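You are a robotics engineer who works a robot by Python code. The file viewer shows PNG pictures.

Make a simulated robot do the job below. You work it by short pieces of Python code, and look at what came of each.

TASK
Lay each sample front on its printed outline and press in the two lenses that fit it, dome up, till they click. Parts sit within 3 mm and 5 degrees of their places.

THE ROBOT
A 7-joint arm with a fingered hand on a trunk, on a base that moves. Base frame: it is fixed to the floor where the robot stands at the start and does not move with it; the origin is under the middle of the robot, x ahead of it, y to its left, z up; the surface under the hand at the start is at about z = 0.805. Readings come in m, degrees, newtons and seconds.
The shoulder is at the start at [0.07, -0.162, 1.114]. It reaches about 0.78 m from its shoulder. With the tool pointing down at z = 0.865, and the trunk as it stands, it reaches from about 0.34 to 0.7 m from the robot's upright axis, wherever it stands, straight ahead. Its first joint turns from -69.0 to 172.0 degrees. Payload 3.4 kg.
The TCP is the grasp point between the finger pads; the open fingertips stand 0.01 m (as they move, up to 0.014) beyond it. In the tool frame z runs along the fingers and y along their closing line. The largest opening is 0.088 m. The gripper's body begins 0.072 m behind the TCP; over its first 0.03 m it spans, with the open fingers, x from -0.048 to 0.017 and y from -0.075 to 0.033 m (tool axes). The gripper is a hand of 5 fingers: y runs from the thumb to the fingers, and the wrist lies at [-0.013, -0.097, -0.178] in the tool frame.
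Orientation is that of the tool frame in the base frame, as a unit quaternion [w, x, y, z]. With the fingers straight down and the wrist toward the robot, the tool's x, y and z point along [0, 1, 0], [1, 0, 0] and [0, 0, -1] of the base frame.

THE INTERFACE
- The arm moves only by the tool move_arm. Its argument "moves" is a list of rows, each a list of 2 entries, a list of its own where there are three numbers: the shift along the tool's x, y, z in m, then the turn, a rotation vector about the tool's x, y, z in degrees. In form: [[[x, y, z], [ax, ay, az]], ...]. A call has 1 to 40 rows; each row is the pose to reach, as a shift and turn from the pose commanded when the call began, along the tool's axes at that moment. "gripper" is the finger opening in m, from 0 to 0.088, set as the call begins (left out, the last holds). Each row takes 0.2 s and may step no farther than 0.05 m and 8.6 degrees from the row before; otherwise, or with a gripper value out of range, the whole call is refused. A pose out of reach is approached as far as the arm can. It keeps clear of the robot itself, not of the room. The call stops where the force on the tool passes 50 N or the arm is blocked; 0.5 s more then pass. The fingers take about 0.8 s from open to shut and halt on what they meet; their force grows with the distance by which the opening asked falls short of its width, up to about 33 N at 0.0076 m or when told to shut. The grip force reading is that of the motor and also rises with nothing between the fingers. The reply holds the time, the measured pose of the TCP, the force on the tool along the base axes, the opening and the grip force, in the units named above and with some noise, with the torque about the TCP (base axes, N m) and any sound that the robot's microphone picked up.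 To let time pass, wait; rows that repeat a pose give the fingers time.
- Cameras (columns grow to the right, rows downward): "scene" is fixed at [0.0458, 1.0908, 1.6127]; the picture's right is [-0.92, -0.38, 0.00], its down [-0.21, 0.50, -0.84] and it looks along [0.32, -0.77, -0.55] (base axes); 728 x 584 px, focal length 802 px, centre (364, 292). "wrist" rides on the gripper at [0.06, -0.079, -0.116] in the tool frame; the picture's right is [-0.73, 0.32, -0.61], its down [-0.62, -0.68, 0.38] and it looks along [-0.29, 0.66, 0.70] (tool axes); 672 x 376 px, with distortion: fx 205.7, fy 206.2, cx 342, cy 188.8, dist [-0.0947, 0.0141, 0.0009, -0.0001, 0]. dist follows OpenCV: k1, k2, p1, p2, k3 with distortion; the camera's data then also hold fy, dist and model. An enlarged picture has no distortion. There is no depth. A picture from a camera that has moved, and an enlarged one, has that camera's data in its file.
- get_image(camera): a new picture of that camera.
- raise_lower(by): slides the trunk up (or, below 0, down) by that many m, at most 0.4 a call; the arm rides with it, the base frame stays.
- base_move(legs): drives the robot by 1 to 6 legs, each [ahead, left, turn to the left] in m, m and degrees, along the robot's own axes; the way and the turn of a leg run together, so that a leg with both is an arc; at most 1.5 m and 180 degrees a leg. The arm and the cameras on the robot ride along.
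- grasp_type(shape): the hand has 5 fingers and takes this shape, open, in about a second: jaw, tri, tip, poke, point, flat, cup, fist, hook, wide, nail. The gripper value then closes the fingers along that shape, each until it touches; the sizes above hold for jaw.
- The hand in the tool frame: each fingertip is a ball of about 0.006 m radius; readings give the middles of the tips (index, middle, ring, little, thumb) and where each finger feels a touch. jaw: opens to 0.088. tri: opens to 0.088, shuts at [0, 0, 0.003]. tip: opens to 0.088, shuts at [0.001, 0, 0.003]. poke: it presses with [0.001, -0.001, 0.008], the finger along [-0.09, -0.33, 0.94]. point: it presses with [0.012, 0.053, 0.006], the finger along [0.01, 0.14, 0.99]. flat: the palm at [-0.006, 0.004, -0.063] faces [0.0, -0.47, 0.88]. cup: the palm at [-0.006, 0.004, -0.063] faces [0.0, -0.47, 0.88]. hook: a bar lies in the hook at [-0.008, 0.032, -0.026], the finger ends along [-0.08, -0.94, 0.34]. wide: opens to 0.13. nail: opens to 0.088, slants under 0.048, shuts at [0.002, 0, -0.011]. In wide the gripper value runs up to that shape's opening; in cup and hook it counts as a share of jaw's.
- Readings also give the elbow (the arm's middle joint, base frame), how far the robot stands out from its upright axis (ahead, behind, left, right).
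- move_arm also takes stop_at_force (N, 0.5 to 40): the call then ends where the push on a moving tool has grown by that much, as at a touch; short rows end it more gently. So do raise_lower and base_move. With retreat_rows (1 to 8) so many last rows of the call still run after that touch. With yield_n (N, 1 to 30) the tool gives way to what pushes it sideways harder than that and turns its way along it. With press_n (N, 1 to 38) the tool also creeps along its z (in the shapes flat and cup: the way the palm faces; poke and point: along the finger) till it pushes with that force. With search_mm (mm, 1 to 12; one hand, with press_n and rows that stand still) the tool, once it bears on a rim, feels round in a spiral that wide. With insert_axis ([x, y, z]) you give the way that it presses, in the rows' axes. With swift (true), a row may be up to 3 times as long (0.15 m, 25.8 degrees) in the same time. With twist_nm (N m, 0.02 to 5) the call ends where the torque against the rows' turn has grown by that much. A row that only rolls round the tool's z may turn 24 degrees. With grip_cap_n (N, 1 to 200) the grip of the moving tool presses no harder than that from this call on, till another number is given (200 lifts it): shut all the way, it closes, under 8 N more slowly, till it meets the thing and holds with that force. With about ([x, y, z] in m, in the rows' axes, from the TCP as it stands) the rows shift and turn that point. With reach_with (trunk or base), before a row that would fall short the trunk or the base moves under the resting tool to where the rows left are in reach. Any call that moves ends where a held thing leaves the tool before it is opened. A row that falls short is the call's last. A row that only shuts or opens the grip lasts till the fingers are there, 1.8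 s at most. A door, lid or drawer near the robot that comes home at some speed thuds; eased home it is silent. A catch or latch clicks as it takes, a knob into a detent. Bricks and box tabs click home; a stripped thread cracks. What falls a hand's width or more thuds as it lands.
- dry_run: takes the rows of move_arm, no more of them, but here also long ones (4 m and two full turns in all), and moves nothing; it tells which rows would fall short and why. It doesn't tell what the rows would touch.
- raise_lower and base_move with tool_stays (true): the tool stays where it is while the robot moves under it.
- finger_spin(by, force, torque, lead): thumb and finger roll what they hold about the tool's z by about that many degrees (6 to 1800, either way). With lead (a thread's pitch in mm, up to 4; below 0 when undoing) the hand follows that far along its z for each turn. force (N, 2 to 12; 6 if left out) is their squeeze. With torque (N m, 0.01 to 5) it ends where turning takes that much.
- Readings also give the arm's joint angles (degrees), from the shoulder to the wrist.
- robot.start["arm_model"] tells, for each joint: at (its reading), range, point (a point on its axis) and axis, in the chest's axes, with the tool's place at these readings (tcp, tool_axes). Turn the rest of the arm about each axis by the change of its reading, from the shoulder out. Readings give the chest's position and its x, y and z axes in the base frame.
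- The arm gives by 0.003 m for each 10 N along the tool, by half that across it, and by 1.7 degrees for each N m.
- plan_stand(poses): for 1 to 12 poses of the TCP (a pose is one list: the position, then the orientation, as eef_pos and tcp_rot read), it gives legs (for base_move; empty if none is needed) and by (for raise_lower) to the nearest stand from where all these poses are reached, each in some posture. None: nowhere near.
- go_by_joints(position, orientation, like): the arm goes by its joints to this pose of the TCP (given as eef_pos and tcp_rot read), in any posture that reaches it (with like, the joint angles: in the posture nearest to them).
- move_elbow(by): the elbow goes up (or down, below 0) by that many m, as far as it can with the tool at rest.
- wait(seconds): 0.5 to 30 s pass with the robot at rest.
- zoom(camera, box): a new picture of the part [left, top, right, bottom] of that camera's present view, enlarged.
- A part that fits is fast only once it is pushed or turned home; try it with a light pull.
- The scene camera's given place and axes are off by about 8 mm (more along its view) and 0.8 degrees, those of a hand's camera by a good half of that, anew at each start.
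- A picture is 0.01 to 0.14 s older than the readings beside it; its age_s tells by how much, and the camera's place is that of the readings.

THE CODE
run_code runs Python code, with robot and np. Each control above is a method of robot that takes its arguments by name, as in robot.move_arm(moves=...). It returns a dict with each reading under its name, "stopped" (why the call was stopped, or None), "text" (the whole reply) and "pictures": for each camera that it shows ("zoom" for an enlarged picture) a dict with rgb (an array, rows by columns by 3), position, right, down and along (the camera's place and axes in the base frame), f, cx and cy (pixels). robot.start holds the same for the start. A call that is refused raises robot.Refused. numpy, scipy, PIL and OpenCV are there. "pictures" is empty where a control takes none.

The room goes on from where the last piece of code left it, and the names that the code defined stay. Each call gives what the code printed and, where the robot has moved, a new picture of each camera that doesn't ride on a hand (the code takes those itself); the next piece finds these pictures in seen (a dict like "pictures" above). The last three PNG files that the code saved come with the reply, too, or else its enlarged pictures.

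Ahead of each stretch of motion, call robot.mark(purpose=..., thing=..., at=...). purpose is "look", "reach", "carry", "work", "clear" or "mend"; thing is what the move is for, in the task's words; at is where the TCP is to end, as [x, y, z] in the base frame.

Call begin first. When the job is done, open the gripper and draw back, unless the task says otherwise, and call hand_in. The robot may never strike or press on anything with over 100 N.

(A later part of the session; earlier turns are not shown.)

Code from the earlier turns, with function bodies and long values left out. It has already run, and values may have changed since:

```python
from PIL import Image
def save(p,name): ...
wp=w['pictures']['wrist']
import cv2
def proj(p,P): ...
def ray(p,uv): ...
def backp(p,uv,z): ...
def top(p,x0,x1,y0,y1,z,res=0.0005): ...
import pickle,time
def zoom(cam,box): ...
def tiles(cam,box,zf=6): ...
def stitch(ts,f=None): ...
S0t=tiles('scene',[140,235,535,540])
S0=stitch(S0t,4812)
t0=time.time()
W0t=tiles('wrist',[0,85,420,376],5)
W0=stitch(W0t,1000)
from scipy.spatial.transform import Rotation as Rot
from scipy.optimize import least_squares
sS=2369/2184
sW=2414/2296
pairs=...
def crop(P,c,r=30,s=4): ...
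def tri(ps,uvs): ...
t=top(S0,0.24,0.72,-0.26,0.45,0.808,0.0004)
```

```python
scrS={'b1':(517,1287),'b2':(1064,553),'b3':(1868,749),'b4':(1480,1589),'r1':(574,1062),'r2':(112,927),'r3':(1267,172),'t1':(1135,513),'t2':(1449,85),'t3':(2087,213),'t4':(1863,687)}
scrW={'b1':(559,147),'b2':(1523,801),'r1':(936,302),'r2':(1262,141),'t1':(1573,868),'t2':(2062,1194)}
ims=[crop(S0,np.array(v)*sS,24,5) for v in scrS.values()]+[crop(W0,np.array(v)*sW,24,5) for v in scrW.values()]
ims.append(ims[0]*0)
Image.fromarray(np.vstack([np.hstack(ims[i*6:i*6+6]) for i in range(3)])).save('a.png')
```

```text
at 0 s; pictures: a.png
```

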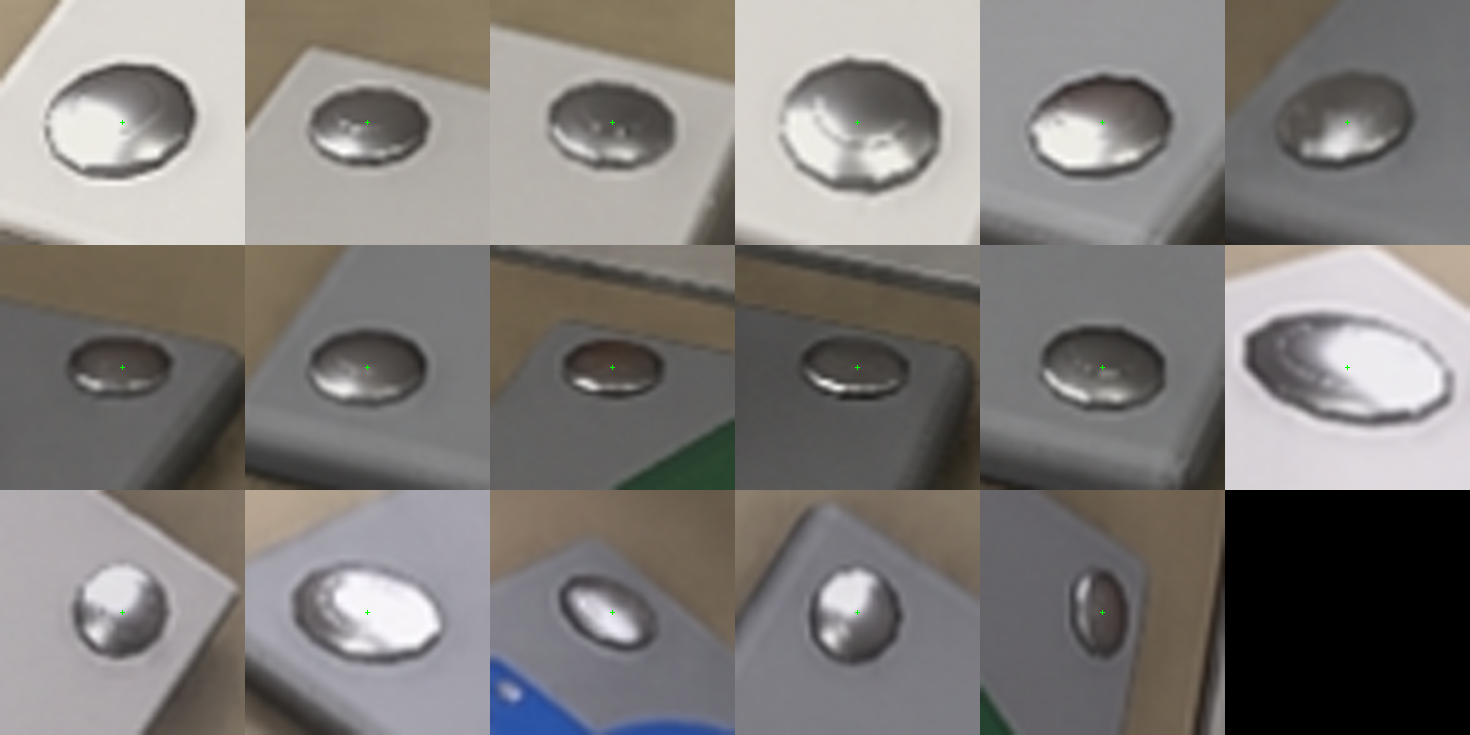

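```python
oS=dict(zip(scrS,[(-2,-1),(2,4),(0,3),(3,3),(-1,4),(-3,-2),(-2,0),(1,0),(1,0),(-2,0),(2,0)]))
oW=dict(zip(scrW,[(2,0),(-1,-1),(1,0),(-4,1),(-2,2),(-2,1)]))
uS={k:np.array(v)*sS+np.array(oS[k])/5 for k,v in scrS.items()}
uW={k:np.array(v)*sW+np.array(oW[k])/5 for k,v in scrW.items()}
def adj(p,d):
    R=Rot.from_rotvec(d[3:6]).as_matrix();q=dict(p)
    q['position']=p['position']+d[:3]
    B=np.array([p['right'],p['down'],p['along']]).T
    U,_,Vt=np.linalg.svd(B);B=R@(U@Vt)
    q['right'],q['down'],q['along']=B.T
    return q
def plates(x):
    yaw=x[0];c,s=np.cos(yaw),np.sin(yaw);R=np.array([[c,-s,0],[s,c,0],[0,0,1]])
    b=x[1:6];r=x[6:11];t=x[11:15]
    P={'b1':(b[1],b[3],b[4]),'b2':(b[1],b[2],b[4]),'b3':(b[0],b[2],b[4]),'b4':(b[0],b[3],b[4]),
       'r1':(r[0],r[3],r[4]),'r2':(r[1],r[3],r[4]),'r3':(r[0],r[2],r[4]),
       't1':(t[1],t[3],r[4]),'t2':(t[1],t[2],r[4]),'t3':(t[0],t[2],r[4]),'t4':(t[0],t[3],r[4])}
    return {k:R@np.array(v) for k,v in P.items()}
def res(x):
    s=adj(S0,x[:6]);w=adj(W0,x[6:12]);P=plates(x[12:])
    r=[(proj(s,P[k])-uS[k])/0.4 for k in uS]+[(proj(w,P[k])-uW[k])/0.4 for k in uW]
    r+=[x[:3]/0.006,x[3:6]/np.radians(0.5),x[6:9]/0.003,x[9:12]/np.radians(0.3),[(x[22]-0.808)/0.005]]
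    return np.concatenate(r)
x0=np.r_[np.zeros(12),0,.26,.516,.09,.426,.811,.545,.69,-.14,.35,.808,.275,.51,-.22,.06]
o=least_squares(res,x0,x_scale=1e-3);x=o.x
print(o.cost,x[:3],np.degrees(x[3:6]),x[6:9],np.degrees(x[9:12]),np.degrees(x[12]),x[13:].round(4))
print(o.fun.round(1))
cov=np.linalg.inv(o.jac.T@o.jac);print(np.sqrt(np.diag(cov)).round(4))
dS=x[:6].copy();dW0=x[6:12].copy();Sc=adj(S0,dS);Wc=adj(W0,dW0);PL=plates(x[12:])
for k,(a,b) in pairs.items():
    X,e=tri([Sc,Wc],[np.array(a)*sS,np.array(b)*sW]);print(k,X.round(4),(e[0]*2000).round(1))
```

```text
2.538651198136512 [ 1.99992125e-03 -1.38000959e-05  3.43606116e-03] [-0.03440351 -0.03395913 -0.56669777] [-4.99981314e-04  3.44988638e-06 -1.41615787e-03] [-0.12061501 -0.09278612  0.28600955] -0.1760179480147376 [ 0.2567  0.511   0.0892  0.4233  0.8125  0.5398  0.6847 -0.1492  0.3438
  0.8095  0.2666  0.5011 -0.2308  0.0575]
[-0.  -0.   0.3  0.2 -0.2 -0.6  0.2  0.3 -0.2 -0.1  0.2 -0.1 -0.1 -0.1
 -0.5  0.1  0.3  0.2  0.1 -0.  -0.1  0.1  0.1  0.1 -0.2 -0.4 -0.3  0.
  0.1 -0.1  0.3  0.5 -0.  -0.1  0.3 -0.   0.6 -0.1 -0.1 -1.1 -0.2  0.
 -0.5 -0.4 -0.3  1.   0.3]
[0.0042 0.0051 0.0036 0.0008 0.0005 0.0037 0.0028 0.0029 0.0024 0.0009
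 0.0019 0.0038 0.0038 0.003  0.0033 0.0033 0.003  0.0031 0.0033 0.0037
 0.0041 0.003  0.0031 0.003  0.0032 0.0044 0.0034]
b_sc1 [0.5122 0.4218 0.8125] [0. 0. 0.]
b_sc2 [0.5113 0.0875 0.8126] [-0.3 -0.1 -0.1]
r_sc1 [0.5407 0.342  0.8097] [-0. -0. -0.]
r_sc2 [0.6859 0.3416 0.8095] [ 0.3 -0.   0.3]
t_sc1 [0.5013 0.056  0.8096] [0.2 0.  0.1]
t_sc2 [ 0.5007 -0.2329  0.8092] [-0. -0. -0.]
or_L [0.5851 0.3355 0.8238] [-0.5 -0.  -0.3]
or_R [0.5848 0.1936 0.8234] [-0. -0. -0.]
bl_L [0.6591 0.3324 0.8237] [ 0.3 -0.   0.2]
bl_R [0.6637 0.1976 0.8239] [ 0.1 -0.   0.1]
bk_L [0.6622 0.1593 0.8229] [-0.2  0.  -0.1]
bk_R [0.6612 0.0315 0.8239] [-0.  0. -0.]
rd_L [0.5841 0.1664 0.8241] [-0. -0. -0.]
rd_R [0.584  0.0245 0.8234] [-0.4 -0.  -0.2]
pk_L [ 0.5844 -0.0026  0.8239] [0.8 0.1 0.4]
br_L [ 0.6604 -0.0018  0.8246] [-0.  0. -0.]
at 0 s; pictures: none, as the robot has not moved
```

```python
ZB=0.8120
def topg(p,x0,x1,y0,y1,z,res):
    im=top(p,x0,x1,y0,y1,z,res)
    f=lambda c: np.stack([x1-np.asarray(c,float)[...,1]*res,y1-np.asarray(c,float)[...,0]*res],-1)
    return im,f
im,f=topg(Sc,0.25,0.52,0.08,0.43,ZB,0.0001)
g=cv2.GaussianBlur(im.astype(np.float32).mean(2),(0,0),1.0)
bg=cv2.morphologyEx(cv2.resize(g,None,fx=.1,fy=.1,interpolation=cv2.INTER_AREA),cv2.MORPH_CLOSE,np.ones((25,25)))
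bg=cv2.resize(cv2.GaussianBlur(bg,(0,0),5),g.shape[::-1])
m=(g<(bg+62)/2).astype(np.uint8)
cs,h=cv2.findContours(1-m,cv2.RETR_LIST,cv2.CHAIN_APPROX_NONE)
holes=[]
for c in cs:
    a=cv2.contourArea(c)*0.01
    if 1000<a<2600:
        xy=f(c[:,0,:]);M=cv2.moments(c);cen=f([M['m10']/M['m00'],M['m01']/M['m00']])
        holes.append((cen,xy));print(cen.round(4),round(a),(np.ptp(xy,axis=0)*1000).round(1),((xy.max(0)+xy.min(0))/2).round(4))
A=S0['rgb']
def cut(P,l,t,r,b,s): return cv2.resize(P['rgb'][int(t):int(b),int(l):int(r)],None,fx=s,fy=s,interpolation=cv2.INTER_CUBIC)
Image.fromarray(np.hstack([cut(S0,440,860,740,1090,2.5),cut(S0,1820,500,2120,730,2.5)])).save('a.png')
Image.fromarray(np.hstack([cut(S0,1950,170,2250,430,2.5),cut(S0,1300,1480,1600,1740,2.5)])).save('b.png')
```

```text
[0.2946 0.135 ] 1439 [39.7 52. ] [0.2938 0.1354]
[0.2948 0.2064] 1441 [39.8 51.8] [0.2941 0.206 ]
[0.2939 0.3017] 1902 [47.7 51.8] [0.2914 0.3044]
[0.2941 0.3778] 1903 [47.7 52. ] [0.2916 0.375 ]
[0.3748 0.3062] 1960 [42. 48.] [0.3748 0.3062]
[0.375  0.3728] 1961 [42.  47.9] [0.375  0.3728]
[0.3744 0.1352] 1821 [46.1 51.9] [0.3744 0.1351]
[0.3746 0.2058] 1820 [46.2 51.9] [0.3746 0.2058]
[0.4559 0.1349] 1461 [34.6 52. ] [0.4559 0.1349]
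[0.4561 0.2055] 1462 [34.7 51.9] [0.4561 0.2054]
[0.4564 0.3074] 1573 [44.6 45. ] [0.4564 0.3074]
[0.4565 0.371 ] 1573 [44.5 45. ] [0.4566 0.371 ]
at 0 s; pictures: a.png, b.png
```

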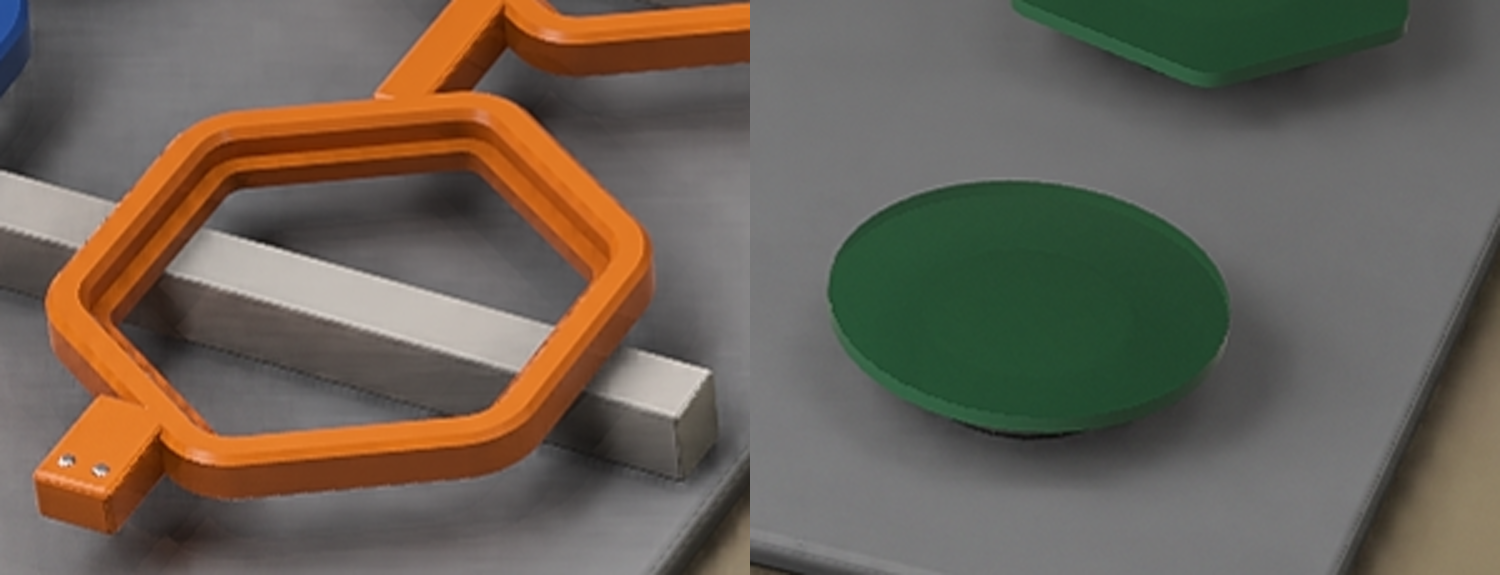

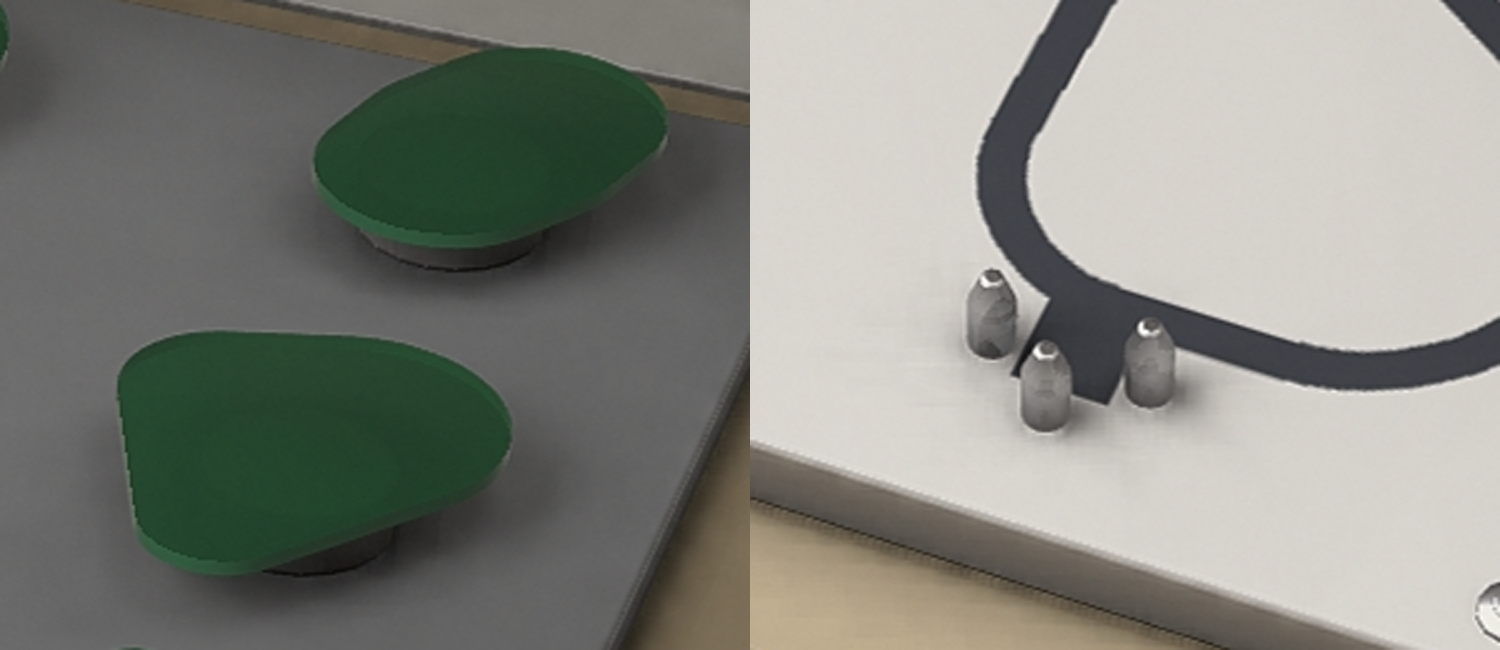

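```python
from scipy.spatial import ConvexHull
from scipy import ndimage as ndi
names=['catR','catL','aviR','aviL','sqR','sqL','hexR','hexL','ovR','ovL','rdR','rdL']
YAW=np.radians(-0.176)
def R2(a): return np.array([[np.cos(a),-np.sin(a)],[np.sin(a),np.cos(a)]])
def resample(xy,n):
    xy=np.vstack([xy,xy[:1]]);s=np.r_[0,np.cumsum(np.linalg.norm(np.diff(xy,axis=0),axis=1))]
    t=np.linspace(0,s[-1],n,endpoint=False);return np.stack([np.interp(t,s,xy[:,0]),np.interp(t,s,xy[:,1])],1)
SH={};SEAT={}
for n,(cen,xy) in zip(names,holes):
    q=ndi.gaussian_filter1d(xy,6,axis=0,mode='wrap')
    q=(q-cen)@R2(-YAW).T
    a=0.5*np.sum(q[:,0]*np.roll(q[:,1],-1)-q[:,1]*np.roll(q[:,0],-1))
    if a<0:q=q[::-1]
    SH[n]=resample(q,160);SEAT[n]=np.r_[cen,YAW]
def normals(q):
    t=np.roll(q,-1,0)-np.roll(q,1,0);t/=np.linalg.norm(t,axis=1)[:,None];return np.stack([t[:,1],-t[:,0]],1)
def offs(q,d): return q+normals(q)*d
def sdist(pts,poly):
    # signed distance (outside +) to convex polygon
    h=ConvexHull(poly);return (pts@h.equations[:,:2].T+h.equations[:,2]).max(1)
def green(rgb):
    a=rgb.astype(np.float32);return (a[...,1]-(a[...,0]+a[...,2])/2)/(a.sum(2)/3+15)
def lens_edges(P,c,rad,thr=0.2):
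    l,t=max(0,int(c[0]-rad)),max(0,int(c[1]-rad));sub=P['rgb'][t:int(c[1]+rad),l:int(c[0]+rad)]
    a=sub.astype(np.float32);g=cv2.GaussianBlur(a[...,1]-(a[...,0]+a[...,2])/2,(0,0),0.7)
    lab,n=ndi.label(g>12);k=np.argmax(np.bincount(lab[lab>0].ravel())) 
    kk=lab[min(lab.shape[0]-1,int(c[1])-t),min(lab.shape[1]-1,int(c[0])-l)];k=kk or k
    lev=np.median(g[lab==k]);m=ndi.binary_fill_holes((g>lev*0.5)&ndi.binary_dilation(lab==k,iterations=2))
    m4=(cv2.resize(np.where(ndi.binary_erosion(m,iterations=2),lev,np.where(ndi.binary_dilation(m,iterations=2),g,0)).astype(np.float32),None,fx=3,fy=3,interpolation=cv2.INTER_LINEAR)>lev*0.5).astype(np.uint8)
    cs,_=cv2.findContours(m4,cv2.RETR_EXTERNAL,cv2.CHAIN_APPROX_NONE);cc=max(cs,key=len)[:,0,:].astype(float)
    return ((cc+0.5)/3-0.5+[l,t])[::6]
def lens_sil(P,n,x,y,z,th,thick=0.002,off=0.0,tilt=(0,0)):
    q=offs(SH[n],off)@R2(th).T
    zz=q@np.array(tilt)
    X=np.vstack([np.c_[q+[x,y],z+zz-thick/2],np.c_[q+[x,y],z+zz+thick/2]])
    return proj(P,X)
LpxS=[(1282,458),(1360,338),(1442,225),(1514,123),(1530,515),(1602,390),(1662,275),(1736,168),(1780,574),(1847,444),(1910,322),(1978,212)]
LE=[lens_edges(Sc,np.array(c)*sS,130) for c in LpxS]
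fits=[]
for e in LE:
    c=backp(Sc,e.mean(0),0.8205)[0];best=[]
    for n in names:
        bb=None
        for th in np.radians(np.arange(-180,180,30)):
            o=least_squares(lambda v:sdist(e[::4],lens_sil(Sc,n,v[0],v[1],0.8205,v[2])),[c[0],c[1],th],x_scale=[1e-3,1e-3,.03],max_nfev=12)
            if bb is None or o.cost<bb[0]-0.3 or (abs(o.cost-bb[0])<=0.3 and abs(o.x[2])<abs(bb[2][2])): bb=(o.cost,n,o.x,np.sqrt(np.mean(o.fun**2)))
        best.append(bb)
    best.sort(key=lambda b:b[0]);fits.append(best)
    print([(b[1],round(b[3],2),b[2][:2].round(4),round(np.degrees(b[2][2]),1)) for b in best[:2]],best[2][1],round(best[2][3],2))
```

```text
[('sqR', np.float64(1.33), array([0.4649, 0.025 ]), np.float64(159.9)), ('sqL', np.float64(1.33), array([0.4649, 0.025 ]), np.float64(159.8))] hexL 6.42
[('catL', np.float64(0.89), array([ 0.4656, -0.0475]), np.float64(21.8)), ('catR', np.float64(3.9), array([ 0.4656, -0.0472]), np.float64(-6.2))] ovR 5.99
[('ovR', np.float64(0.83), array([ 0.4643, -0.1238]), np.float64(18.6)), ('ovL', np.float64(0.84), array([ 0.4643, -0.1238]), np.float64(18.5))] catL 5.22
[('hexL', np.float64(0.8), array([ 0.464 , -0.1982]), np.float64(-80.4)), ('hexR', np.float64(0.81), array([ 0.464 , -0.1982]), np.float64(-80.2))] rdL 3.88
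[('catR', np.float64(1.06), array([0.3808, 0.0271]), np.float64(-23.9)), ('catL', np.float64(4.07), array([0.3809, 0.0269]), np.float64(3.7))] ovR 6.12
[('sqR', np.float64(0.85), array([ 0.3832, -0.049 ]), np.float64(11.8)), ('sqL', np.float64(0.86), array([ 0.3832, -0.049 ]), np.float64(11.8))] hexL 6.21
[('aviL', np.float64(0.79), array([ 0.3846, -0.1211]), np.float64(-25.6)), ('aviR', np.float64(4.22), array([ 0.3851, -0.121 ]), np.float64(-150.7))] sqL 6.03
[('rdR', np.float64(0.76), array([ 0.3827, -0.1979]), np.float64(-0.6)), ('rdL', np.float64(0.76), array([ 0.3827, -0.1979]), np.float64(-0.3))] hexL 4.3
[('rdR', np.float64(1.09), array([0.3021, 0.0256]), np.float64(-15.2)), ('rdL', np.float64(1.1), array([0.3021, 0.0256]), np.float64(-15.3))] hexL 5.6
[('hexL', np.float64(0.84), array([ 0.3018, -0.0488]), np.float64(74.9)), ('hexR', np.float64(0.86), array([ 0.3018, -0.0488]), np.float64(74.9))] rdL 4.22
[('aviR', np.float64(0.97), array([ 0.303 , -0.1259]), np.float64(18.0)), ('aviL', np.float64(4.44), array([ 0.3035, -0.126 ]), np.float64(143.3))] sqR 6.35
[('ovR', np.float64(0.85), array([ 0.2979, -0.2015]), np.float64(-24.7)), ('ovL', np.float64(0.85), array([ 0.2979, -0.2015]), np.float64(-24.7))] catL 4.84
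at 0 s; pictures: none, as the robot has not moved
```

```python
LN=['sqL','catL','ovL','hexL','catR','sqR','aviL','rdL','rdR','hexR','aviR','ovR']
th0=[-20.1,21.8,18.6,-20.3,-23.9,11.8,-25.6,0,0,14.9,18,-24.7]
L0=np.array([[f[0][2][0],f[0][2][1],np.radians(t)] for f,t in zip(fits,th0)])
LEW={}
for i in (0,5,6,3):
    LEW[i]=lens_edges(Wc,proj(Wc,[*L0[i,:2],0.8205]),130)
def res(v):
    z,tk,of=v[:3];L=v[3:].reshape(-1,3);r=[]
    for i,n in enumerate(LN):
        r.append(sdist(LE[i][::2],lens_sil(Sc,n,L[i,0],L[i,1],z,L[i,2],tk,of)))
        if i in LEW: r.append(sdist(LEW[i][::2],lens_sil(Wc,n,L[i,0],L[i,1],z,L[i,2],tk,of)))
    r.append(L[[7,8],2]*100)
    return np.concatenate(r)
o=least_squares(res,np.r_[0.8205,0.002,0,L0.ravel()],x_scale=np.r_[1e-3,1e-3,1e-3,np.tile([1e-3,1e-3,.03],12)],loss='soft_l1',f_scale=0.5)
print(o.x[:3],np.sqrt(np.mean(o.fun**2)))
LZ,LTK,LOF=o.x[:3];LP=dict(zip(LN,o.x[3:].reshape(-1,3)))
for n in LN: print(n,LP[n][:2].round(4),round(np.degrees(LP[n][2]),1))
# window sill + table legs from the scene picture
im=robot.get_image(camera='scene')['pictures']['scene']
print(backp(adj(im,dS),[(365,584),(472,553),(527,390)],0.0))
for z in (0.9,0.95,1.0,1.05): print(z,backp(adj(im,dS),[(257,193),(0,415)],z).round(3), backp(adj(wp,dW0),[(385,133),(225,2)],z).round(3))
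```

```text
[ 8.18955136e-01  2.04237118e-03 -2.66350461e-04] 0.5661942263885977
sqL [0.4655 0.023 ] -20.2
catL [ 0.4664 -0.0497] 21.6
ovL [ 0.4651 -0.1261] 18.6
hexL [ 0.4647 -0.2007] -20.3
catR [0.3814 0.0251] -24.0
sqR [ 0.3837 -0.0512] 11.8
aviL [ 0.3851 -0.1235] -25.3
rdL [ 0.3833 -0.2004] -0.0
rdR [0.3026 0.0236] -0.0
hexR [ 0.3023 -0.051 ] 14.8
aviR [ 0.3035 -0.1282] 17.9
ovR [ 0.2983 -0.204 ] -25.4
[[ 0.50284202 -0.03988964  0.        ]
 [ 0.2919215  -0.22207149  0.        ]
 [ 0.30085258 -0.88832377  0.        ]]
0.9 [[ 0.801 -0.193  0.9  ]
 [ 0.797  0.526  0.9  ]] [[ 0.929 -0.017  0.9  ]
 [ 0.837  0.481  0.9  ]]
0.95 [[ 0.748 -0.103  0.95 ]
 [ 0.745  0.566  0.95 ]] [[0.83  0.012 0.95 ]
 [0.754 0.422 0.95 ]]
1.0 [[ 0.695 -0.013  1.   ]
 [ 0.692  0.605  1.   ]] [[0.731 0.041 1.   ]
 [0.671 0.363 1.   ]]
1.05 [[0.643 0.076 1.05 ]
 [0.64  0.645 1.05 ]] [[0.632 0.071 1.05 ]
 [0.589 0.305 1.05 ]]
at 0 s; pictures: none, as the robot has not moved
```

```python
AM=robot.start['arm_model']
q0=np.radians(AM['at']);PT=np.array(AM['point']);AX=np.array(AM['axis']);AX/=np.linalg.norm(AX,axis=1)[:,None]
RNG=np.radians(AM['range']);T0=np.array(AM['tcp']);RT0=Rot.from_matrix(np.array(AM['tool_axes']).T).as_matrix()
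def rod(a,t):
    K=np.array([[0,-a[2],a[1]],[a[2],0,-a[0]],[-a[1],a[0],0]]);return np.eye(3)+np.sin(t)*K+(1-np.cos(t))*K@K
def fk(q):
    R=np.eye(3);t=np.zeros(3);ps=[];axs=[]
    for i in range(7):
        ps.append(R@PT[i]+t);axs.append(R@AX[i])
        Ri=rod(AX[i],q[i]-q0[i]);t=t+R@(PT[i]-Ri@PT[i]);R=R@Ri
    return R@T0+t,R@RT0,np.array(ps),np.array(axs)
def Rtool(psi):
    c,s=np.cos(psi),np.sin(psi);return np.array([[-s,c,0],[c,s,0],[0,0,-1.]])
def ik(p,R,q,it=60,marg=np.radians(3)):
    q=q.copy();mid=RNG.mean(1);half=(RNG[:,1]-RNG[:,0])/2
    for k in range(it):
        pp,RR,ps,axs=fk(q);e=np.r_[p-pp,0.3*Rot.from_matrix(R@RR.T).as_rotvec()]
        J=np.vstack([np.cross(axs,pp-ps).T,0.3*axs.T])
        Ji=J.T@np.linalg.inv(J@J.T+1e-4*np.eye(6));u=(q-mid)/half
        dq=Ji@e+((np.eye(7)-Ji@J)@(-0.3*u**5) if k<it-10 else 0)
        dq*=min(1,0.3/np.abs(dq).max());q=np.clip(q+dq,RNG[:,0]+marg,RNG[:,1]-marg)
    return q,np.linalg.norm(e),np.degrees(np.minimum(q-RNG[:,0],RNG[:,1]-q).min()),ps
CH=np.array([0,0,1.1138])
pts={'fr_bl':(0.65,0.30),'fr_br':(0.65,-0.04),'b_far':(0.456,0.37),'b_nearL':(0.294,0.378),'b_nearR':(0.294,0.135),'t_nearR':(0.30,-0.2),'t_nearL':(0.30,0.02),'t_farR':(0.465,-0.2)}
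for k,(px,py) in pts.items():
    s=''
    for psi in (-30,0,30,60,90):
        q,e,m,ps=ik(np.array([px,py,0.825])-CH,Rtool(np.radians(psi)),q0)
        s+=f' | {psi}: e{e*1000:.0f} m{m:.0f} j6 {np.degrees(q[5]):.0f} el{np.degrees(q[3]):.0f}'
    print(k,s)
def quat(R):
    q=Rot.from_matrix(R).as_quat();return [q[3],q[0],q[1],q[2]]
r=robot.plan_stand(poses=[[px,py,0.825]+[float(a) for a in quat(Rtool(0))] for px,py in pts.values()]);print(r['text'])
```

```text
fr_bl  | -30: e316 m3 j6 -74 el5 | 0: e262 m3 j6 -57 el5 | 30: e209 m3 j6 -43 el5 | 60: e196 m9 j6 -44 el22 | 90: e180 m10 j6 -57 el22
fr_br  | -30: e0 m10 j6 -71 el58 | 0: e0 m22 j6 -59 el67 | 30: e0 m32 j6 -49 el62 | 60: e0 m24 j6 -57 el40 | 90: e32 m3 j6 -78 el5
b_far  | -30: e327 m3 j6 -78 el26 | 0: e282 m3 j6 -78 el39 | 30: e202 m3 j6 -64 el44 | 60: e166 m3 j6 -50 el39 | 90: e251 m3 j6 -53 el33
b_nearL  | -30: e348 m3 j6 -78 el63 | 0: e273 m3 j6 -78 el71 | 30: e189 m3 j6 -78 el75 | 60: e127 m3 j6 -68 el75 | 90: e105 m3 j6 -55 el67
b_nearR  | -30: e71 m3 j6 -78 el111 | 0: e25 m3 j6 -78 el122 | 30: e0 m3 j6 -78 el129 | 60: e0 m15 j6 -66 el129 | 90: e0 m22 j6 -54 el122
t_nearR  | -30: e88 m3 j6 -78 el141 | 0: e146 m3 j6 -75 el141 | 30: e74 m3 j6 -44 el141 | 60: e0 m5 j6 -35 el139 | 90: e0 m15 j6 -50 el129
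t_nearL  | -30: e63 m3 j6 -78 el133 | 0: e10 m3 j6 -78 el141 | 30: e34 m3 j6 -78 el141 | 60: e14 m3 j6 -65 el141 | 90: e0 m10 j6 -53 el134
t_farR  | -30: e7 m3 j6 -78 el123 | 0: e0 m16 j6 -65 el123 | 30: e0 m28 j6 -47 el116 | 60: e0 m34 j6 -47 el104 | 90: e0 m17 j6 -64 el90
legs: [[0.0, 0.075, 0.0], [0.0, 0.0, 60.0]]
by: 0.2
at 0 s; pictures: scene
```

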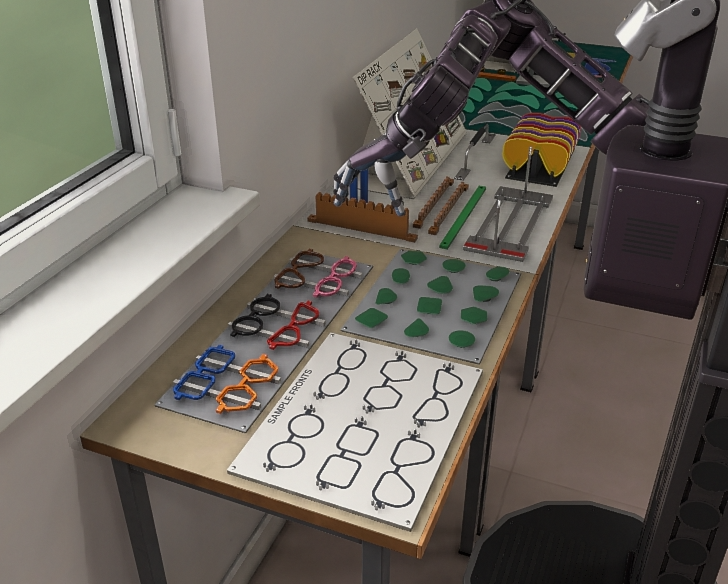

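```python
def rodv(a,t):
    K=np.array([[0,-a[2],a[1]],[a[2],0,-a[0]],[-a[1],a[0],0]]);return np.eye(3)+np.sin(t)[:,None,None]*K+(1-np.cos(t))[:,None,None]*(K@K)
def fkv(q):
    N=len(q);R=np.tile(np.eye(3),(N,1,1));t=np.zeros((N,3));ps=[];axs=[]
    for i in range(7):
        ps.append(R@PT[i]+t);axs.append(R@AX[i])
        Ri=rodv(AX[i],q[:,i]-q0[i]);t=t+np.einsum('nij,nj->ni',R,PT[i]-Ri@PT[i]);R=R@Ri
    return R@T0+t,R@RT0,np.stack(ps,1),np.stack(axs,1)
def ikv(p,R,q,it=60):
    mid=RNG.mean(1);half=(RNG[:,1]-RNG[:,0])/2;q=q.copy()
    for k in range(it):
        pp,RR,ps,axs=fkv(q);e=np.c_[p-pp,0.3*Rot.from_matrix(R@RR.transpose(0,2,1)).as_rotvec()]
        J=np.concatenate([np.cross(axs,pp[:,None]-ps),0.3*axs],2).transpose(0,2,1)
        Ji=J.transpose(0,2,1)@np.linalg.inv(J@J.transpose(0,2,1)+2e-4*np.eye(6));u=(q-mid)/half
        dq=np.einsum('nij,nj->ni',Ji,e)
        if k<it-8: dq+=np.einsum('nij,nj->ni',np.eye(7)-Ji@J,-0.25*u**5)
        dq*=np.minimum(1,0.3/np.abs(dq).max(1))[:,None];q=np.clip(q+dq,RNG[:,0],RNG[:,1])
    return q,np.linalg.norm(e,axis=1),np.degrees(np.minimum(q-RNG[:,0],RNG[:,1]-q).min(1)),ps
need=[(0.65,0.235,0),(0.65,-0.04,0),(0.456,0.371,0),(0.375,0.373,0),(0.294,0.378,0),(0.294,0.135,10),(0.294,0.206,-10),(0.456,0.135,0),(0.298,-0.204,-25),(0.3035,-0.128,18),(0.381,0.025,-15),(0.465,0.023,-20),(0.465,-0.126,19),(0.385,-0.1235,-25)]
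import itertools
G=np.array(list(itertools.product(np.arange(-0.2,0.06,0.05),np.arange(0,0.46,0.075),np.arange(0,76,15),[0,0.1,0.2,0.3])))
def evalst(G,need,z=0.83):
    P=[];RR=[]
    for g in G:
        Rb=rod([0,0,1],np.radians(g[2]))
        for px,py,ps in need:
            P.append(Rb.T@(np.array([px,py,z])-[g[0],g[1],1.1138+g[3]]));RR.append(Rb.T@Rtool(np.radians(ps)))
    P=np.array(P);RR=np.array(RR)
    qs=np.radians([80,30,-60,80,60,-40,60])
    q,e,m,ps=ikv(P,RR,np.tile(q0,(len(P),1)))
    m=np.where(e>0.002,-e*1000,m)
    return m.reshape(len(G),-1),q.reshape(len(G),-1,7),ps.reshape(len(G),-1,7,3)
t0=time.time();m,qq,pps=evalst(G,need);print(time.time()-t0)
sc_=m.min(1)
for i in np.argsort(-sc_)[:25]: print(G[i].round(3),m[i].round(0))
```

```text
8.508059978485107
[ 0.05  0.15 30.    0.3 ] [13. 40. 16.  8.  9. 22. 18. 20. 13. 19. 19. 19. 18. 31.]
[ 0.05   0.075 45.     0.3  ] [19. 52. 17.  6.  1. 21. 12. 14.  6. 25. 16. 12. 24. 20.]
[0.05  0.225 0.    0.2  ] [ 25.  46.   3. -15.   6.  16.  13.  14.  37.  40.  13.  14.  43.  31.]
[-0.     0.075 60.     0.3  ] [ -7.  28.  18.   6. -20.  19.  10.  20.   5.  10.  17.  20.   2.  12.]
[-0.1   0.15 15.    0.  ] [-23.  35.  10.   7.   5. -15.   0.  10.  13.  14.  -3.   6.  44.  12.]
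[-0.     0.225  0.     0.2  ] [-27. -11.  11.  -6.   1.  16.  10.  19.  44.  44.  15.  18.  30.  33.]
[-0.1    0.225 15.     0.   ] [ 19.  15.  10.   7.   4. -27.  -8.  13.  26.  26.   7.  11.  47.  27.]
[-0.05   0.225  0.     0.   ] [ 20.  34.  10.   6.   3. -28.  -2.  12.  20.  21.   3.   9.  41.  18.]
[-0.05   0.225  0.     0.1  ] [-26. -13.   9.   2.  -6.   2. -29.  15.  31.  32.   8.  13. -25.  26.]
[-0.05  0.15  0.    0.  ] [-22.  32.   5.   2. -30.  -5.   1.  10.   8.   9.   0.   6.  37.   6.]
[ 0.05  0.15 45.    0.3 ] [ 42.  44.  10.   3.   4.  22.  17.  20.   5.   6.  20.  21. -31.  12.]
[-0.15  0.15 30.    0.  ] [-31.  -8.  11.   7.   5.  -6.  -6.  13.  21.  22.   5.   9.  51.  25.]
[ 0.05   0.075 30.     0.3  ] [-32.  46. -15.   2. -15.  21.  13.  16.  20.  33.  15.  12.  52.  21.]
[-0.1   0.15 30.    0.1 ] [ -7.  33.  10.   3.   0. -19. -32.  14.  16.  12.   7.  13.  55.  28.]
[-0.1  0.3 15.   0. ] [ 31. -27.  10.   5.   1. -16. -33.  20.  32.  32.  20.  20.  42.  40.]
[-0.     0.075 45.     0.3  ] [-34.  26.  21.  12.   4.  18.  10.  19.   9.  23.  14.  16.  31.  26.]
[-0.    0.15 30.    0.3 ] [-34. -14.  23.  12.   8.  22.  16.  25.  17.  18.  20.  24. -11.  35.]
[ 0.05  0.15 15.    0.3 ] [-35.  21.   4.   9.   6.  24.  18.  23.  32.  36.  19.  20.  68.  30.]
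[-0.05   0.375  0.     0.   ] [ 30. -36.  10.   4.  -2.   0. -32.  23.  45.  40.  24.  23.  28.  41.]
[-0.1   0.15 30.    0.  ] [ 25.  36.   8.   5.   4. -39.  -5.   7.  14.  14.   0.   5.  43.  17.]
[-0.05  0.   30.    0.1 ] [-32.  34.   1.   4.  -3. -25.   0.   3.  -9.   3. -41. -10.  30. -39.]
[-0.     0.075 30.     0.2  ] [ 14.  48.   9.  -4. -25.  11. -41.   3.  11.  26. -33.   0.  44.   9.]
[-0.15   0.225 30.     0.   ] [ -9. -29.  10.   5.   2.   0. -41.  19.  21.  22.  20.  19.  43.  36.]
[-0.1    0.075 30.     0.   ] [ -8.  32.   9.   6.   5. -22.   0.   5.   2.   3. -41.   0.  35.   9.]
[-0.05  0.15 15.    0.  ] [ 22.  31.   8.   6.   4. -42.   0.   5.   6.   6. -35.   1.  36.  10.]
at 0 s; pictures: none, as the robot has not moved
```

```python
def ikv(p,R,q,it=90):
    mid=RNG.mean(1);half=(RNG[:,1]-RNG[:,0])/2;q=q.copy()
    for k in range(it):
        pp,RR,ps,axs=fkv(q);e=np.c_[p-pp,0.3*Rot.from_matrix(R@RR.transpose(0,2,1)).as_rotvec()]
        J=np.concatenate([np.cross(axs,pp[:,None]-ps),0.3*axs],2).transpose(0,2,1)
        Ji=J.transpose(0,2,1)@np.linalg.inv(J@J.transpose(0,2,1)+1e-4*np.eye(6))
        dq=np.einsum('nij,nj->ni',Ji,e)
        if 8<k<it-8:
            lo=np.degrees(q-RNG[:,0]);hi=np.degrees(RNG[:,1]-q);mm=np.minimum(lo,hi).min(1)[:,None]
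            g=np.exp(-(lo-mm)/8)-np.exp(-(hi-mm)/8)
            n=np.linalg.svd(J)[2][:,-1,:]
            dq+=n*np.clip((n*g).sum(1)*0.25,-0.06,0.06)[:,None]
        dq*=np.minimum(1,0.25/np.abs(dq).max(1))[:,None];q=q+dq;q[:,3]=np.maximum(q[:,3],0.15)
    return q,np.linalg.norm(e,axis=1),np.degrees(np.minimum(q-RNG[:,0],RNG[:,1]-q).min(1)),ps
G=np.array(list(itertools.product(np.arange(-0.15,0.06,0.05),np.arange(0.075,0.40,0.075),np.arange(0,61,15),[0,0.1,0.15,0.2,0.25,0.3])))
t0=time.time();m,qq,pps=evalst(G,need);print(time.time()-t0)
sc_=m.min(1)
for i in np.argsort(-sc_)[:25]: print(G[i].round(3),m[i].round(0))
```

```text
17.368517875671387
[-0.1    0.225 15.     0.   ] [19. 15. 19. 15. 12. -3.  1. 20. 26. 26. 11. 17. 47. 28.]
[-0.05   0.225  0.     0.   ] [20. 37. 15. 10.  2. -5.  4. 20. 20. 21. 10. 16. 44. 20.]
[-0.05  0.3   0.    0.  ] [34. -4. 19. 15.  9. -5. -4. 23. 35. 35. 16. 21. 42. 31.]
[-0.15  0.15 45.    0.  ] [25. 25. 16. 10.  7. -4. -6. 17. 15. 11. 14. 21. 34. 27.]
[-0.05  0.15 15.    0.1 ] [-2. 47. 16. 10.  4. -7. -3. 15. 18. 19.  3. 12. 47. 19.]
[-0.05   0.075 30.     0.   ] [27. 34. 15. 12.  9. -7. -0.  8. -5. -4. -6.  2. 24.  0.]
[-0.1    0.075 45.     0.1  ] [12. 51. 18. 12.  8. -7. -4. 15. 14.  4.  3. 13. 40. 21.]
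[-0.05   0.075 15.     0.   ] [-7. 35.  7.  4. -3.  2.  8. 14. -5. -4.  2.  9. 28. -0.]
[-0.1   0.15 30.    0.  ] [32. 41. 16. 13. 11. -7. -0. 14. 14. 14.  1.  8. 43. 17.]
[-0.1   0.15 30.    0.1 ] [-7. 33. 19. 12.  8. -1. -4. 19. 26. 26. 10. 18. 55. 28.]
[-0.05  0.15 15.    0.  ] [29. 38. 16. 13.  4. -8.  3. 13.  6.  6.  0.  8. 36. 10.]
[-0.1    0.075 30.     0.   ] [-8. 38. 17. 14. 11. -0.  6. 13.  2.  3. -1.  7. 35.  8.]
[0.    0.225 0.    0.1  ] [26. 48. 12.  6. -3. -5. -8. 15. 26. 26.  7. 15. 52. 25.]
[-0.1    0.225 30.     0.1  ] [32. -6. 17.  9.  4.  6. -8. 26. 17. 13. 22. 27.  5. 38.]
[0.   0.15 0.   0.1 ] [-2. 44.  3. -1. -8. -7. -3. 13. 14. 15.  0. 10. 42. 12.]
[-0.05   0.225 15.     0.1  ] [38. 39. 16.  9.  4.  2. -8. 19. 31. 31. 13. 19. 59. 30.]
[ 0.     0.075 60.     0.3  ] [-8. -8. 23. 14.  8.  4. -8. 19.  4. 12. 17. 20.  3. 14.]
[0.    0.225 0.    0.15 ] [18. 34. 13.  5. -3.  5. -9. 18. 34. 34. 10. 17. 60. 30.]
[-0.05   0.075 30.     0.1  ] [28. 44. 16. 11.  7. -9. -2. 11. 10. 10. -4.  7. 35.  9.]
[ 0.    0.15 45.    0.3 ] [-7. -7. 21. 11.  4. 30. -9. 25.  6.  6. 26. 26. -5. 21.]
[-0.05  0.15 30.    0.15] [36. 50. 16.  9.  4. -7. -9. 15. -2. -7.  6. 15.  1. -6.]
[-0.1    0.075 45.     0.   ] [30. 40. 14. 11. 10. -9. -1.  8.  5.  5. -6.  1. 30.  9.]
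[-0.1   0.15 45.    0.1 ] [40. -2. 16.  9.  4. -1. -9. 21.  4.  7. 15. 23. 45. 28.]
[-0.1    0.225 30.     0.   ] [33. 41. 15. 10.  7. -9. -7. 17. 18. 18. 10. 16. 41. 27.]
[0.   0.15 0.   0.  ] [18. 36.  3. -2. -9. -7.  2. 15.  1.  1.  2. 10. 31.  6.]
at 0 s; pictures: none, as the robot has not moved
```

```python
def wrapq(q):
    mid=RNG.mean(1);return (q-mid+np.pi)%(2*np.pi)-np.pi+mid
def ik6(p,R,q,it=14):
    for k in range(it):
        pp,RR,ps,axs=fkv(q);e=np.c_[p-pp,0.3*Rot.from_matrix(R@RR.transpose(0,2,1)).as_rotvec()]
        J=np.concatenate([np.cross(axs,pp[:,None]-ps),0.3*axs],2).transpose(0,2,1)
        dq=np.einsum('nij,nj->ni',J.transpose(0,2,1)@np.linalg.inv(J@J.transpose(0,2,1)+1e-5*np.eye(6)),e)
        dq*=np.minimum(1,0.3/np.maximum(np.abs(dq).max(1),1e-9))[:,None];q=q+dq;q[:,3]=np.maximum(q[:,3],0.1)
    return q,np.linalg.norm(e,axis=1),J,ps
def trace(P,RR,qs,steps=40,h=0.12):
    q,e,J,ps=ik6(P,RR,np.tile(qs,(len(P),1)),30);out=[]
    n0=np.linalg.svd(J)[2][:,-1,:];n0*=np.sign(n0[:,2:3]+1e-9)
    for sg in (1,-1):
        qq=q.copy();n=n0*sg;seq=[]
        for s in range(steps):
            qq,e,J,ps=ik6(P,RR,qq+n*h*(s>0),2)
            nn=np.linalg.svd(J)[2][:,-1,:];n=nn*np.sign((nn*n).sum(1))[:,None]
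            w=wrapq(qq);mg=np.degrees(np.minimum(w-RNG[:,0],RNG[:,1]-w));mg[e>0.003]=-99
            seq.append((w,mg,ps[:,3]))
        out=seq[::-1]+out if sg==1 else out+seq[1:]
    return [np.stack([o[i] for o in out],1) for i in range(3)]
def setup(G,need,z=0.83):
    P=[];RR=[]
    for g in G:
        Rb=rod([0,0,1],np.radians(g[2]))
        for px,py,ps in need:
            P.append(Rb.T@(np.array([px,py,z])-[g[0],g[1],1.1138+g[3]]));RR.append(Rb.T@Rtool(np.radians(ps)))
    return np.array(P),np.array(RR)
np.set_printoptions(linewidth=200,suppress=True)
for g in [(-0.1,0.225,15,0),(-0.05,0.25,10,0.15)]:
    P,RR=setup([g],need);w,mg,el=trace(P,RR,np.radians([70,30,-50,80,60,-50,60]))
    print(g)
    for i,nd in enumerate(need):
        mm=mg[i].min(1);k=mm.argmax();print(nd,round(mm[k]),np.degrees(w[i,k]).round(0),el[i,k].round(2),(mm>0).sum())
```

```text
(-0.1, 0.225, 15, 0)
(0.65, 0.235, 0) 19 [  84.    9. -124.   21.   99.  -41.   36.] [ 0.38 -0.19 -0.04] 64
(0.65, -0.04, 0) 15 [  83.   35. -131.   17.  140.  -37.  -12.] [ 0.33 -0.32 -0.05] 64
(0.456, 0.371, 0) 19 [ 100.    8. -128.   86.   61.  -59.  109.] [ 0.38 -0.18  0.04] 12
(0.375, 0.373, 0) 14 [ 107.    4. -133.  104.   59.  -64.  129.] [ 0.37 -0.16  0.07] 10
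(0.294, 0.378, 0) 13 [ 111.   -6. -134.  116.   61.  -68.  146.] [ 0.36 -0.11  0.09] 8
(0.294, 0.135, 10) -3 [ 111.   56. -150.  147.   19.  -70.  117.] [ 0.25 -0.41  0.04] 0
(0.294, 0.206, -10) 2 [ 111.   22. -144.  141.   43.  -79.  155.] [ 0.35 -0.26  0.08] 1
(0.456, 0.135, 0) 22 [  97.   55. -122.  112.   42.  -59.   93.] [ 0.27 -0.4   0.01] 19
(0.298, -0.204, -25) 26 [ 18. 116. -72. 118.  16. -26. 115.] [ 0.04 -0.45  0.11] 47
(0.3035, -0.128, 18) 26 [ 23. 114. -73. 118.  34.  -3.  61.] [ 0.04 -0.45  0.1 ] 59
(0.381, 0.025, -15) 13 [ 105.   77. -133.  129.   34.  -68.  101.] [ 0.16 -0.46  0.01] 22
(0.465, 0.023, -20) 18 [ 103.   65. -129.  109.   44.  -61.   98.] [ 0.22 -0.43  0.02] 21
(0.465, -0.126, 19) 48 [ 76.  86. -96.  84.  98. -33. -11.] [ 0.12 -0.47 -0.01] 36
(0.385, -0.1235, -25) 28 [-25. 117. -25. 116.  28. -35. 121.] [ 0.15 -0.44  0.11] 44
(-0.05, 0.25, 10, 0.15)
(0.65, 0.235, 0) -99 [ 62. -13.  91.  23. -86. -27.  -1.] [ 0.34 -0.15 -0.14] 0
(0.65, -0.04, 0) -99 [ 63.  20. 124.  10. -82. -29. -44.] [ 0.33 -0.26 -0.13] 0
(0.456, 0.371, 0) 19 [  75.    5. -125.   79.   37.  -62.  116.] [ 0.37 -0.16 -0.09] 32
(0.375, 0.373, 0) 11 [  81.   -2. -136.   94.   38.  -69.  136.] [ 0.37 -0.13 -0.07] 15
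(0.294, 0.378, 0) 6 [-10. -16. -35. 104. -42. -75.  39.] [ 0.04 -0.06 -0.29] 9
(0.294, 0.135, 10) 15 [-26.  10.  -1. 129.   4. -66.   8.] [-0.04 -0.21 -0.29] 43
(0.294, 0.206, -10) 12 [-23. -11. -10. 125. -28. -69.  23.] [-0.02 -0.1  -0.29] 8
(0.456, 0.135, 0) 27 [  71.   47. -119.  102.   17.  -54.  106.] [ 0.28 -0.37 -0.09] 42
(0.298, -0.204, -25) 37 [  40.   92. -106.  101.  -16.  -29.  135.] [ 0.07 -0.47 -0.02] 33
(0.3035, -0.128, 18) 19 [  60.   92. -124.  100.  -72.  -11.  153.] [ 0.07 -0.47 -0.02] 28
(0.381, 0.025, -15) 21 [  67.   65. -122.  115.    7.  -60.  119.] [ 0.2  -0.43 -0.07] 50
(0.465, 0.023, -20) 27 [  69.   58. -117.   98.   20.  -54.  112.] [ 0.24 -0.41 -0.08] 50
(0.465, -0.126, 19) 59 [ 26.  71. -59.  70. 105. -21. -31.] [ 0.14 -0.44 -0.11] 49
(0.385, -0.1235, -25) 40 [  52.   81. -105.  102.    9.  -41.  112.] [ 0.12 -0.46 -0.05] 58
at 0 s; pictures: none, as the robot has not moved
```

```python
def grasp_eval(n,al,s,xs=(0.007,-0.007),r=0.006,off=0.0):
    # lens axes; closing line at angle al, shifted by s along tool x
    u=np.array([np.cos(al),np.sin(al)]);v=np.array([-np.sin(al),np.cos(al)])
    hq=SH[n];c=offs(hq,r+off);N=normals(hq);a=c@u;b=c@v;out=[]
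    for x,sg in [(s,-1)]+[(s+x,1) for x in xs]:
        k=np.where(N@u*sg>0.1)[0];o=np.argsort(b[k]);k=k[o]
        out.append((np.interp(x,b[k],a[k]),np.degrees(np.arcsin(np.interp(x,b[k],(N@v)[k])))))
    return out
for n in ['catL','catR','aviL','aviR','ovL']:
    print(n)
    for al in range(-30,100,10):
        best=None
        for s in np.arange(-0.012,0.0121,0.001):
            o=grasp_eval(n,np.radians(al),s);c=abs(o[0][1])+abs((o[1][1]+o[2][1])/2)+abs(s)*500
            if best is None or c<best[0]:best=(c,s,o)
        c,s,o=best;print('  ',al,'s',round(s*1000),'ang',[round(a[1]) for a in o],'pos',[round(a[0]*1000,1) for a in o])
```

```text
catL
   -30 s -1 ang [-1, 20, 13] pos [np.float64(-26.8), np.float64(20.6), np.float64(25.5)]
   -20 s 0 ang [0, 10, 11] pos [np.float64(-26.9), np.float64(20.4), np.float64(23.0)]
   -10 s 0 ang [-2, 0, 0] pos [np.float64(-26.8), np.float64(21.3), np.float64(21.4)]
   0 s 1 ang [-1, -9, -10] pos [np.float64(-26.6), np.float64(23.0), np.float64(20.6)]
   10 s 3 ang [1, -19, -20] pos [np.float64(-26.3), np.float64(26.2), np.float64(21.2)]
   20 s 3 ang [0, -28, -29] pos [np.float64(-25.8), np.float64(30.2), np.float64(22.3)]
   30 s 8 ang [12, 24, -39] pos [np.float64(-24.8), np.float64(33.0), np.float64(28.5)]
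   40 s 7 ang [12, 46, -42] pos [np.float64(-24.5), np.float64(32.1), np.float64(32.7)]
   50 s 2 ang [20, 43, -47] pos [np.float64(-26.3), np.float64(33.5), np.float64(33.0)]
   60 s -2 ang [15, 46, -42] pos [np.float64(-29.7), np.float64(32.9), np.float64(33.5)]
   70 s -6 ang [-3, 38, -38] pos [np.float64(-31.3), np.float64(31.9), np.float64(33.2)]
   80 s -4 ang [-3, 28, 0] pos [np.float64(-31.9), np.float64(27.5), np.float64(33.7)]
   90 s 0 ang [1, 18, 19] pos [np.float64(-32.3), np.float64(24.6), np.float64(29.3)]
catR
   -30 s -5 ang [-4, 39, -5] pos [np.float64(-25.2), np.float64(26.0), np.float64(33.8)]
   -20 s -3 ang [0, 29, 28] pos [np.float64(-25.8), np.float64(22.2), np.float64(30.1)]
   -10 s -2 ang [1, 20, 20] pos [np.float64(-26.3), np.float64(20.8), np.float64(25.8)]
   0 s -1 ang [1, 10, 10] pos [np.float64(-26.6), np.float64(20.6), np.float64(22.9)]
   10 s 0 ang [1, 0, -1] pos [np.float64(-26.8), np.float64(21.4), np.float64(21.2)]
   20 s 0 ang [0, -11, -10] pos [np.float64(-26.9), np.float64(23.0), np.float64(20.4)]
   30 s 1 ang [1, -12, -21] pos [np.float64(-26.9), np.float64(25.5), np.float64(20.5)]
   40 s 1 ang [0, -6, -31] pos [np.float64(-26.8), np.float64(27.6), np.float64(21.2)]
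   50 s 3 ang [2, 6, -38] pos [np.float64(-26.5), np.float64(29.3), np.float64(24.6)]
   60 s 6 ang [8, 21, -23] pos [np.float64(-25.8), np.float64(29.4), np.float64(29.0)]
   70 s 4 ang [3, 21, -24] pos [np.float64(-25.7), np.float64(30.4), np.float64(30.0)]
   80 s 2 ang [9, 21, -20] pos [np.float64(-25.5), np.float64(30.8), np.float64(30.7)]
   90 s 0 ang [18, 24, -22] pos [np.float64(-27.0), np.float64(30.8), np.float64(31.0)]
aviL
   -30 s 0 ang [-1, 27, 15] pos [np.float64(-33.4), np.float64(26.7), np.float64(33.8)]
   -20 s 1 ang [0, 17, 20] pos [np.float64(-33.2), np.float64(25.7), np.float64(30.2)]
   -10 s 2 ang [-1, 8, 9] pos [np.float64(-33.0), np.float64(26.0), np.float64(27.8)]
   0 s 4 ang [0, 5, -6] pos [np.float64(-32.4), np.float64(27.2), np.float64(26.8)]
   10 s 6 ang [0, 15, -14] pos [np.float64(-31.5), np.float64(28.1), np.float64(27.3)]
   20 s 6 ang [-1, 21, -23] pos [np.float64(-30.4), np.float64(28.8), np.float64(28.6)]
   30 s 5 ang [-6, 22, -17] pos [np.float64(-29.2), np.float64(29.4), np.float64(29.9)]
   40 s 2 ang [-14, 20, -22] pos [np.float64(-27.1), np.float64(30.3), np.float64(30.1)]
   50 s 0 ang [-5, 19, -22] pos [np.float64(-25.7), np.float64(30.6), np.float64(30.3)]
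   60 s -2 ang [4, 22, -21] pos [np.float64(-25.8), np.float64(30.4), np.float64(30.2)]
   70 s -3 ang [14, 20, -19] pos [np.float64(-27.2), np.float64(29.5), np.float64(30.1)]
   80 s -2 ang [24, 10, -10] pos [np.float64(-29.0), np.float64(28.8), np.float64(30.0)]
   90 s -10 ang [2, -1, -28] pos [np.float64(-34.8), np.float64(29.1), np.float64(26.6)]
aviR
   -30 s -4 ang [7, 20, -19] pos [np.float64(-29.0), np.float64(29.5), np.float64(29.8)]
   -20 s -7 ang [0, 20, -23] pos [np.float64(-30.4), np.float64(29.0), np.float64(28.4)]
   -10 s -6 ang [0, 14, -15] pos [np.float64(-31.5), np.float64(27.3), np.float64(28.1)]
   0 s -4 ang [0, 4, -5] pos [np.float64(-32.3), np.float64(26.7), np.float64(27.2)]
   10 s -2 ang [1, -10, -7] pos [np.float64(-32.9), np.float64(27.9), np.float64(25.9)]
   20 s -1 ang [0, -20, -18] pos [np.float64(-33.2), np.float64(30.2), np.float64(25.7)]
   30 s 0 ang [1, -15, -27] pos [np.float64(-33.5), np.float64(33.8), np.float64(26.7)]
   40 s 2 ang [1, 4, -40] pos [np.float64(-33.3), np.float64(35.8), np.float64(30.2)]
   50 s 4 ang [0, 25, -26] pos [np.float64(-32.9), np.float64(35.3), np.float64(35.3)]
   60 s 1 ang [-7, 29, -23] pos [np.float64(-32.1), np.float64(35.4), np.float64(36.0)]
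   70 s -3 ang [-19, 28, -25] pos [np.float64(-29.9), np.float64(35.3), np.float64(35.6)]
   80 s -7 ang [-10, 27, -25] pos [np.float64(-28.4), np.float64(34.5), np.float64(34.5)]
   90 s -10 ang [-6, 26, -25] pos [np.float64(-28.9), np.float64(32.8), np.float64(33.2)]
ovL
   -30 s -8 ang [-22, 20, -18] pos [np.float64(-21.9), np.float64(25.5), np.float64(26.0)]
   -20 s -4 ang [-12, 12, -3] pos [np.float64(-23.0), np.float64(23.2), np.float64(25.2)]
   -10 s 0 ang [-2, 17, 2] pos [np.float64(-23.3), np.float64(22.2), np.float64(23.6)]
   0 s 0 ang [0, 8, -8] pos [np.float64(-23.3), np.float64(22.5), np.float64(22.6)]
   10 s 0 ang [2, -3, -17] pos [np.float64(-23.3), np.float64(23.5), np.float64(22.2)]
   20 s 3 ang [12, 2, -12] pos [np.float64(-23.2), np.float64(25.2), np.float64(23.0)]
   30 s 8 ang [22, 19, -20] pos [np.float64(-21.9), np.float64(25.9), np.float64(25.5)]
   40 s -6 ang [5, -17, -34] pos [np.float64(-28.2), np.float64(27.2), np.float64(19.3)]
   50 s -6 ang [0, -15, -42] pos [np.float64(-29.5), np.float64(28.8), np.float64(19.6)]
   60 s 0 ang [12, 4, -34] pos [np.float64(-29.9), np.float64(30.4), np.float64(26.9)]
   70 s 3 ang [17, 16, -17] pos [np.float64(-30.2), np.float64(30.2), np.float64(29.9)]
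   80 s 0 ang [5, 15, -24] pos [np.float64(-31.6), np.float64(31.0), np.float64(29.8)]
   90 s 0 ang [0, 18, -18] pos [np.float64(-31.9), np.float64(30.7), np.float64(30.7)]
at 0 s; pictures: none, as the robot has not moved
```

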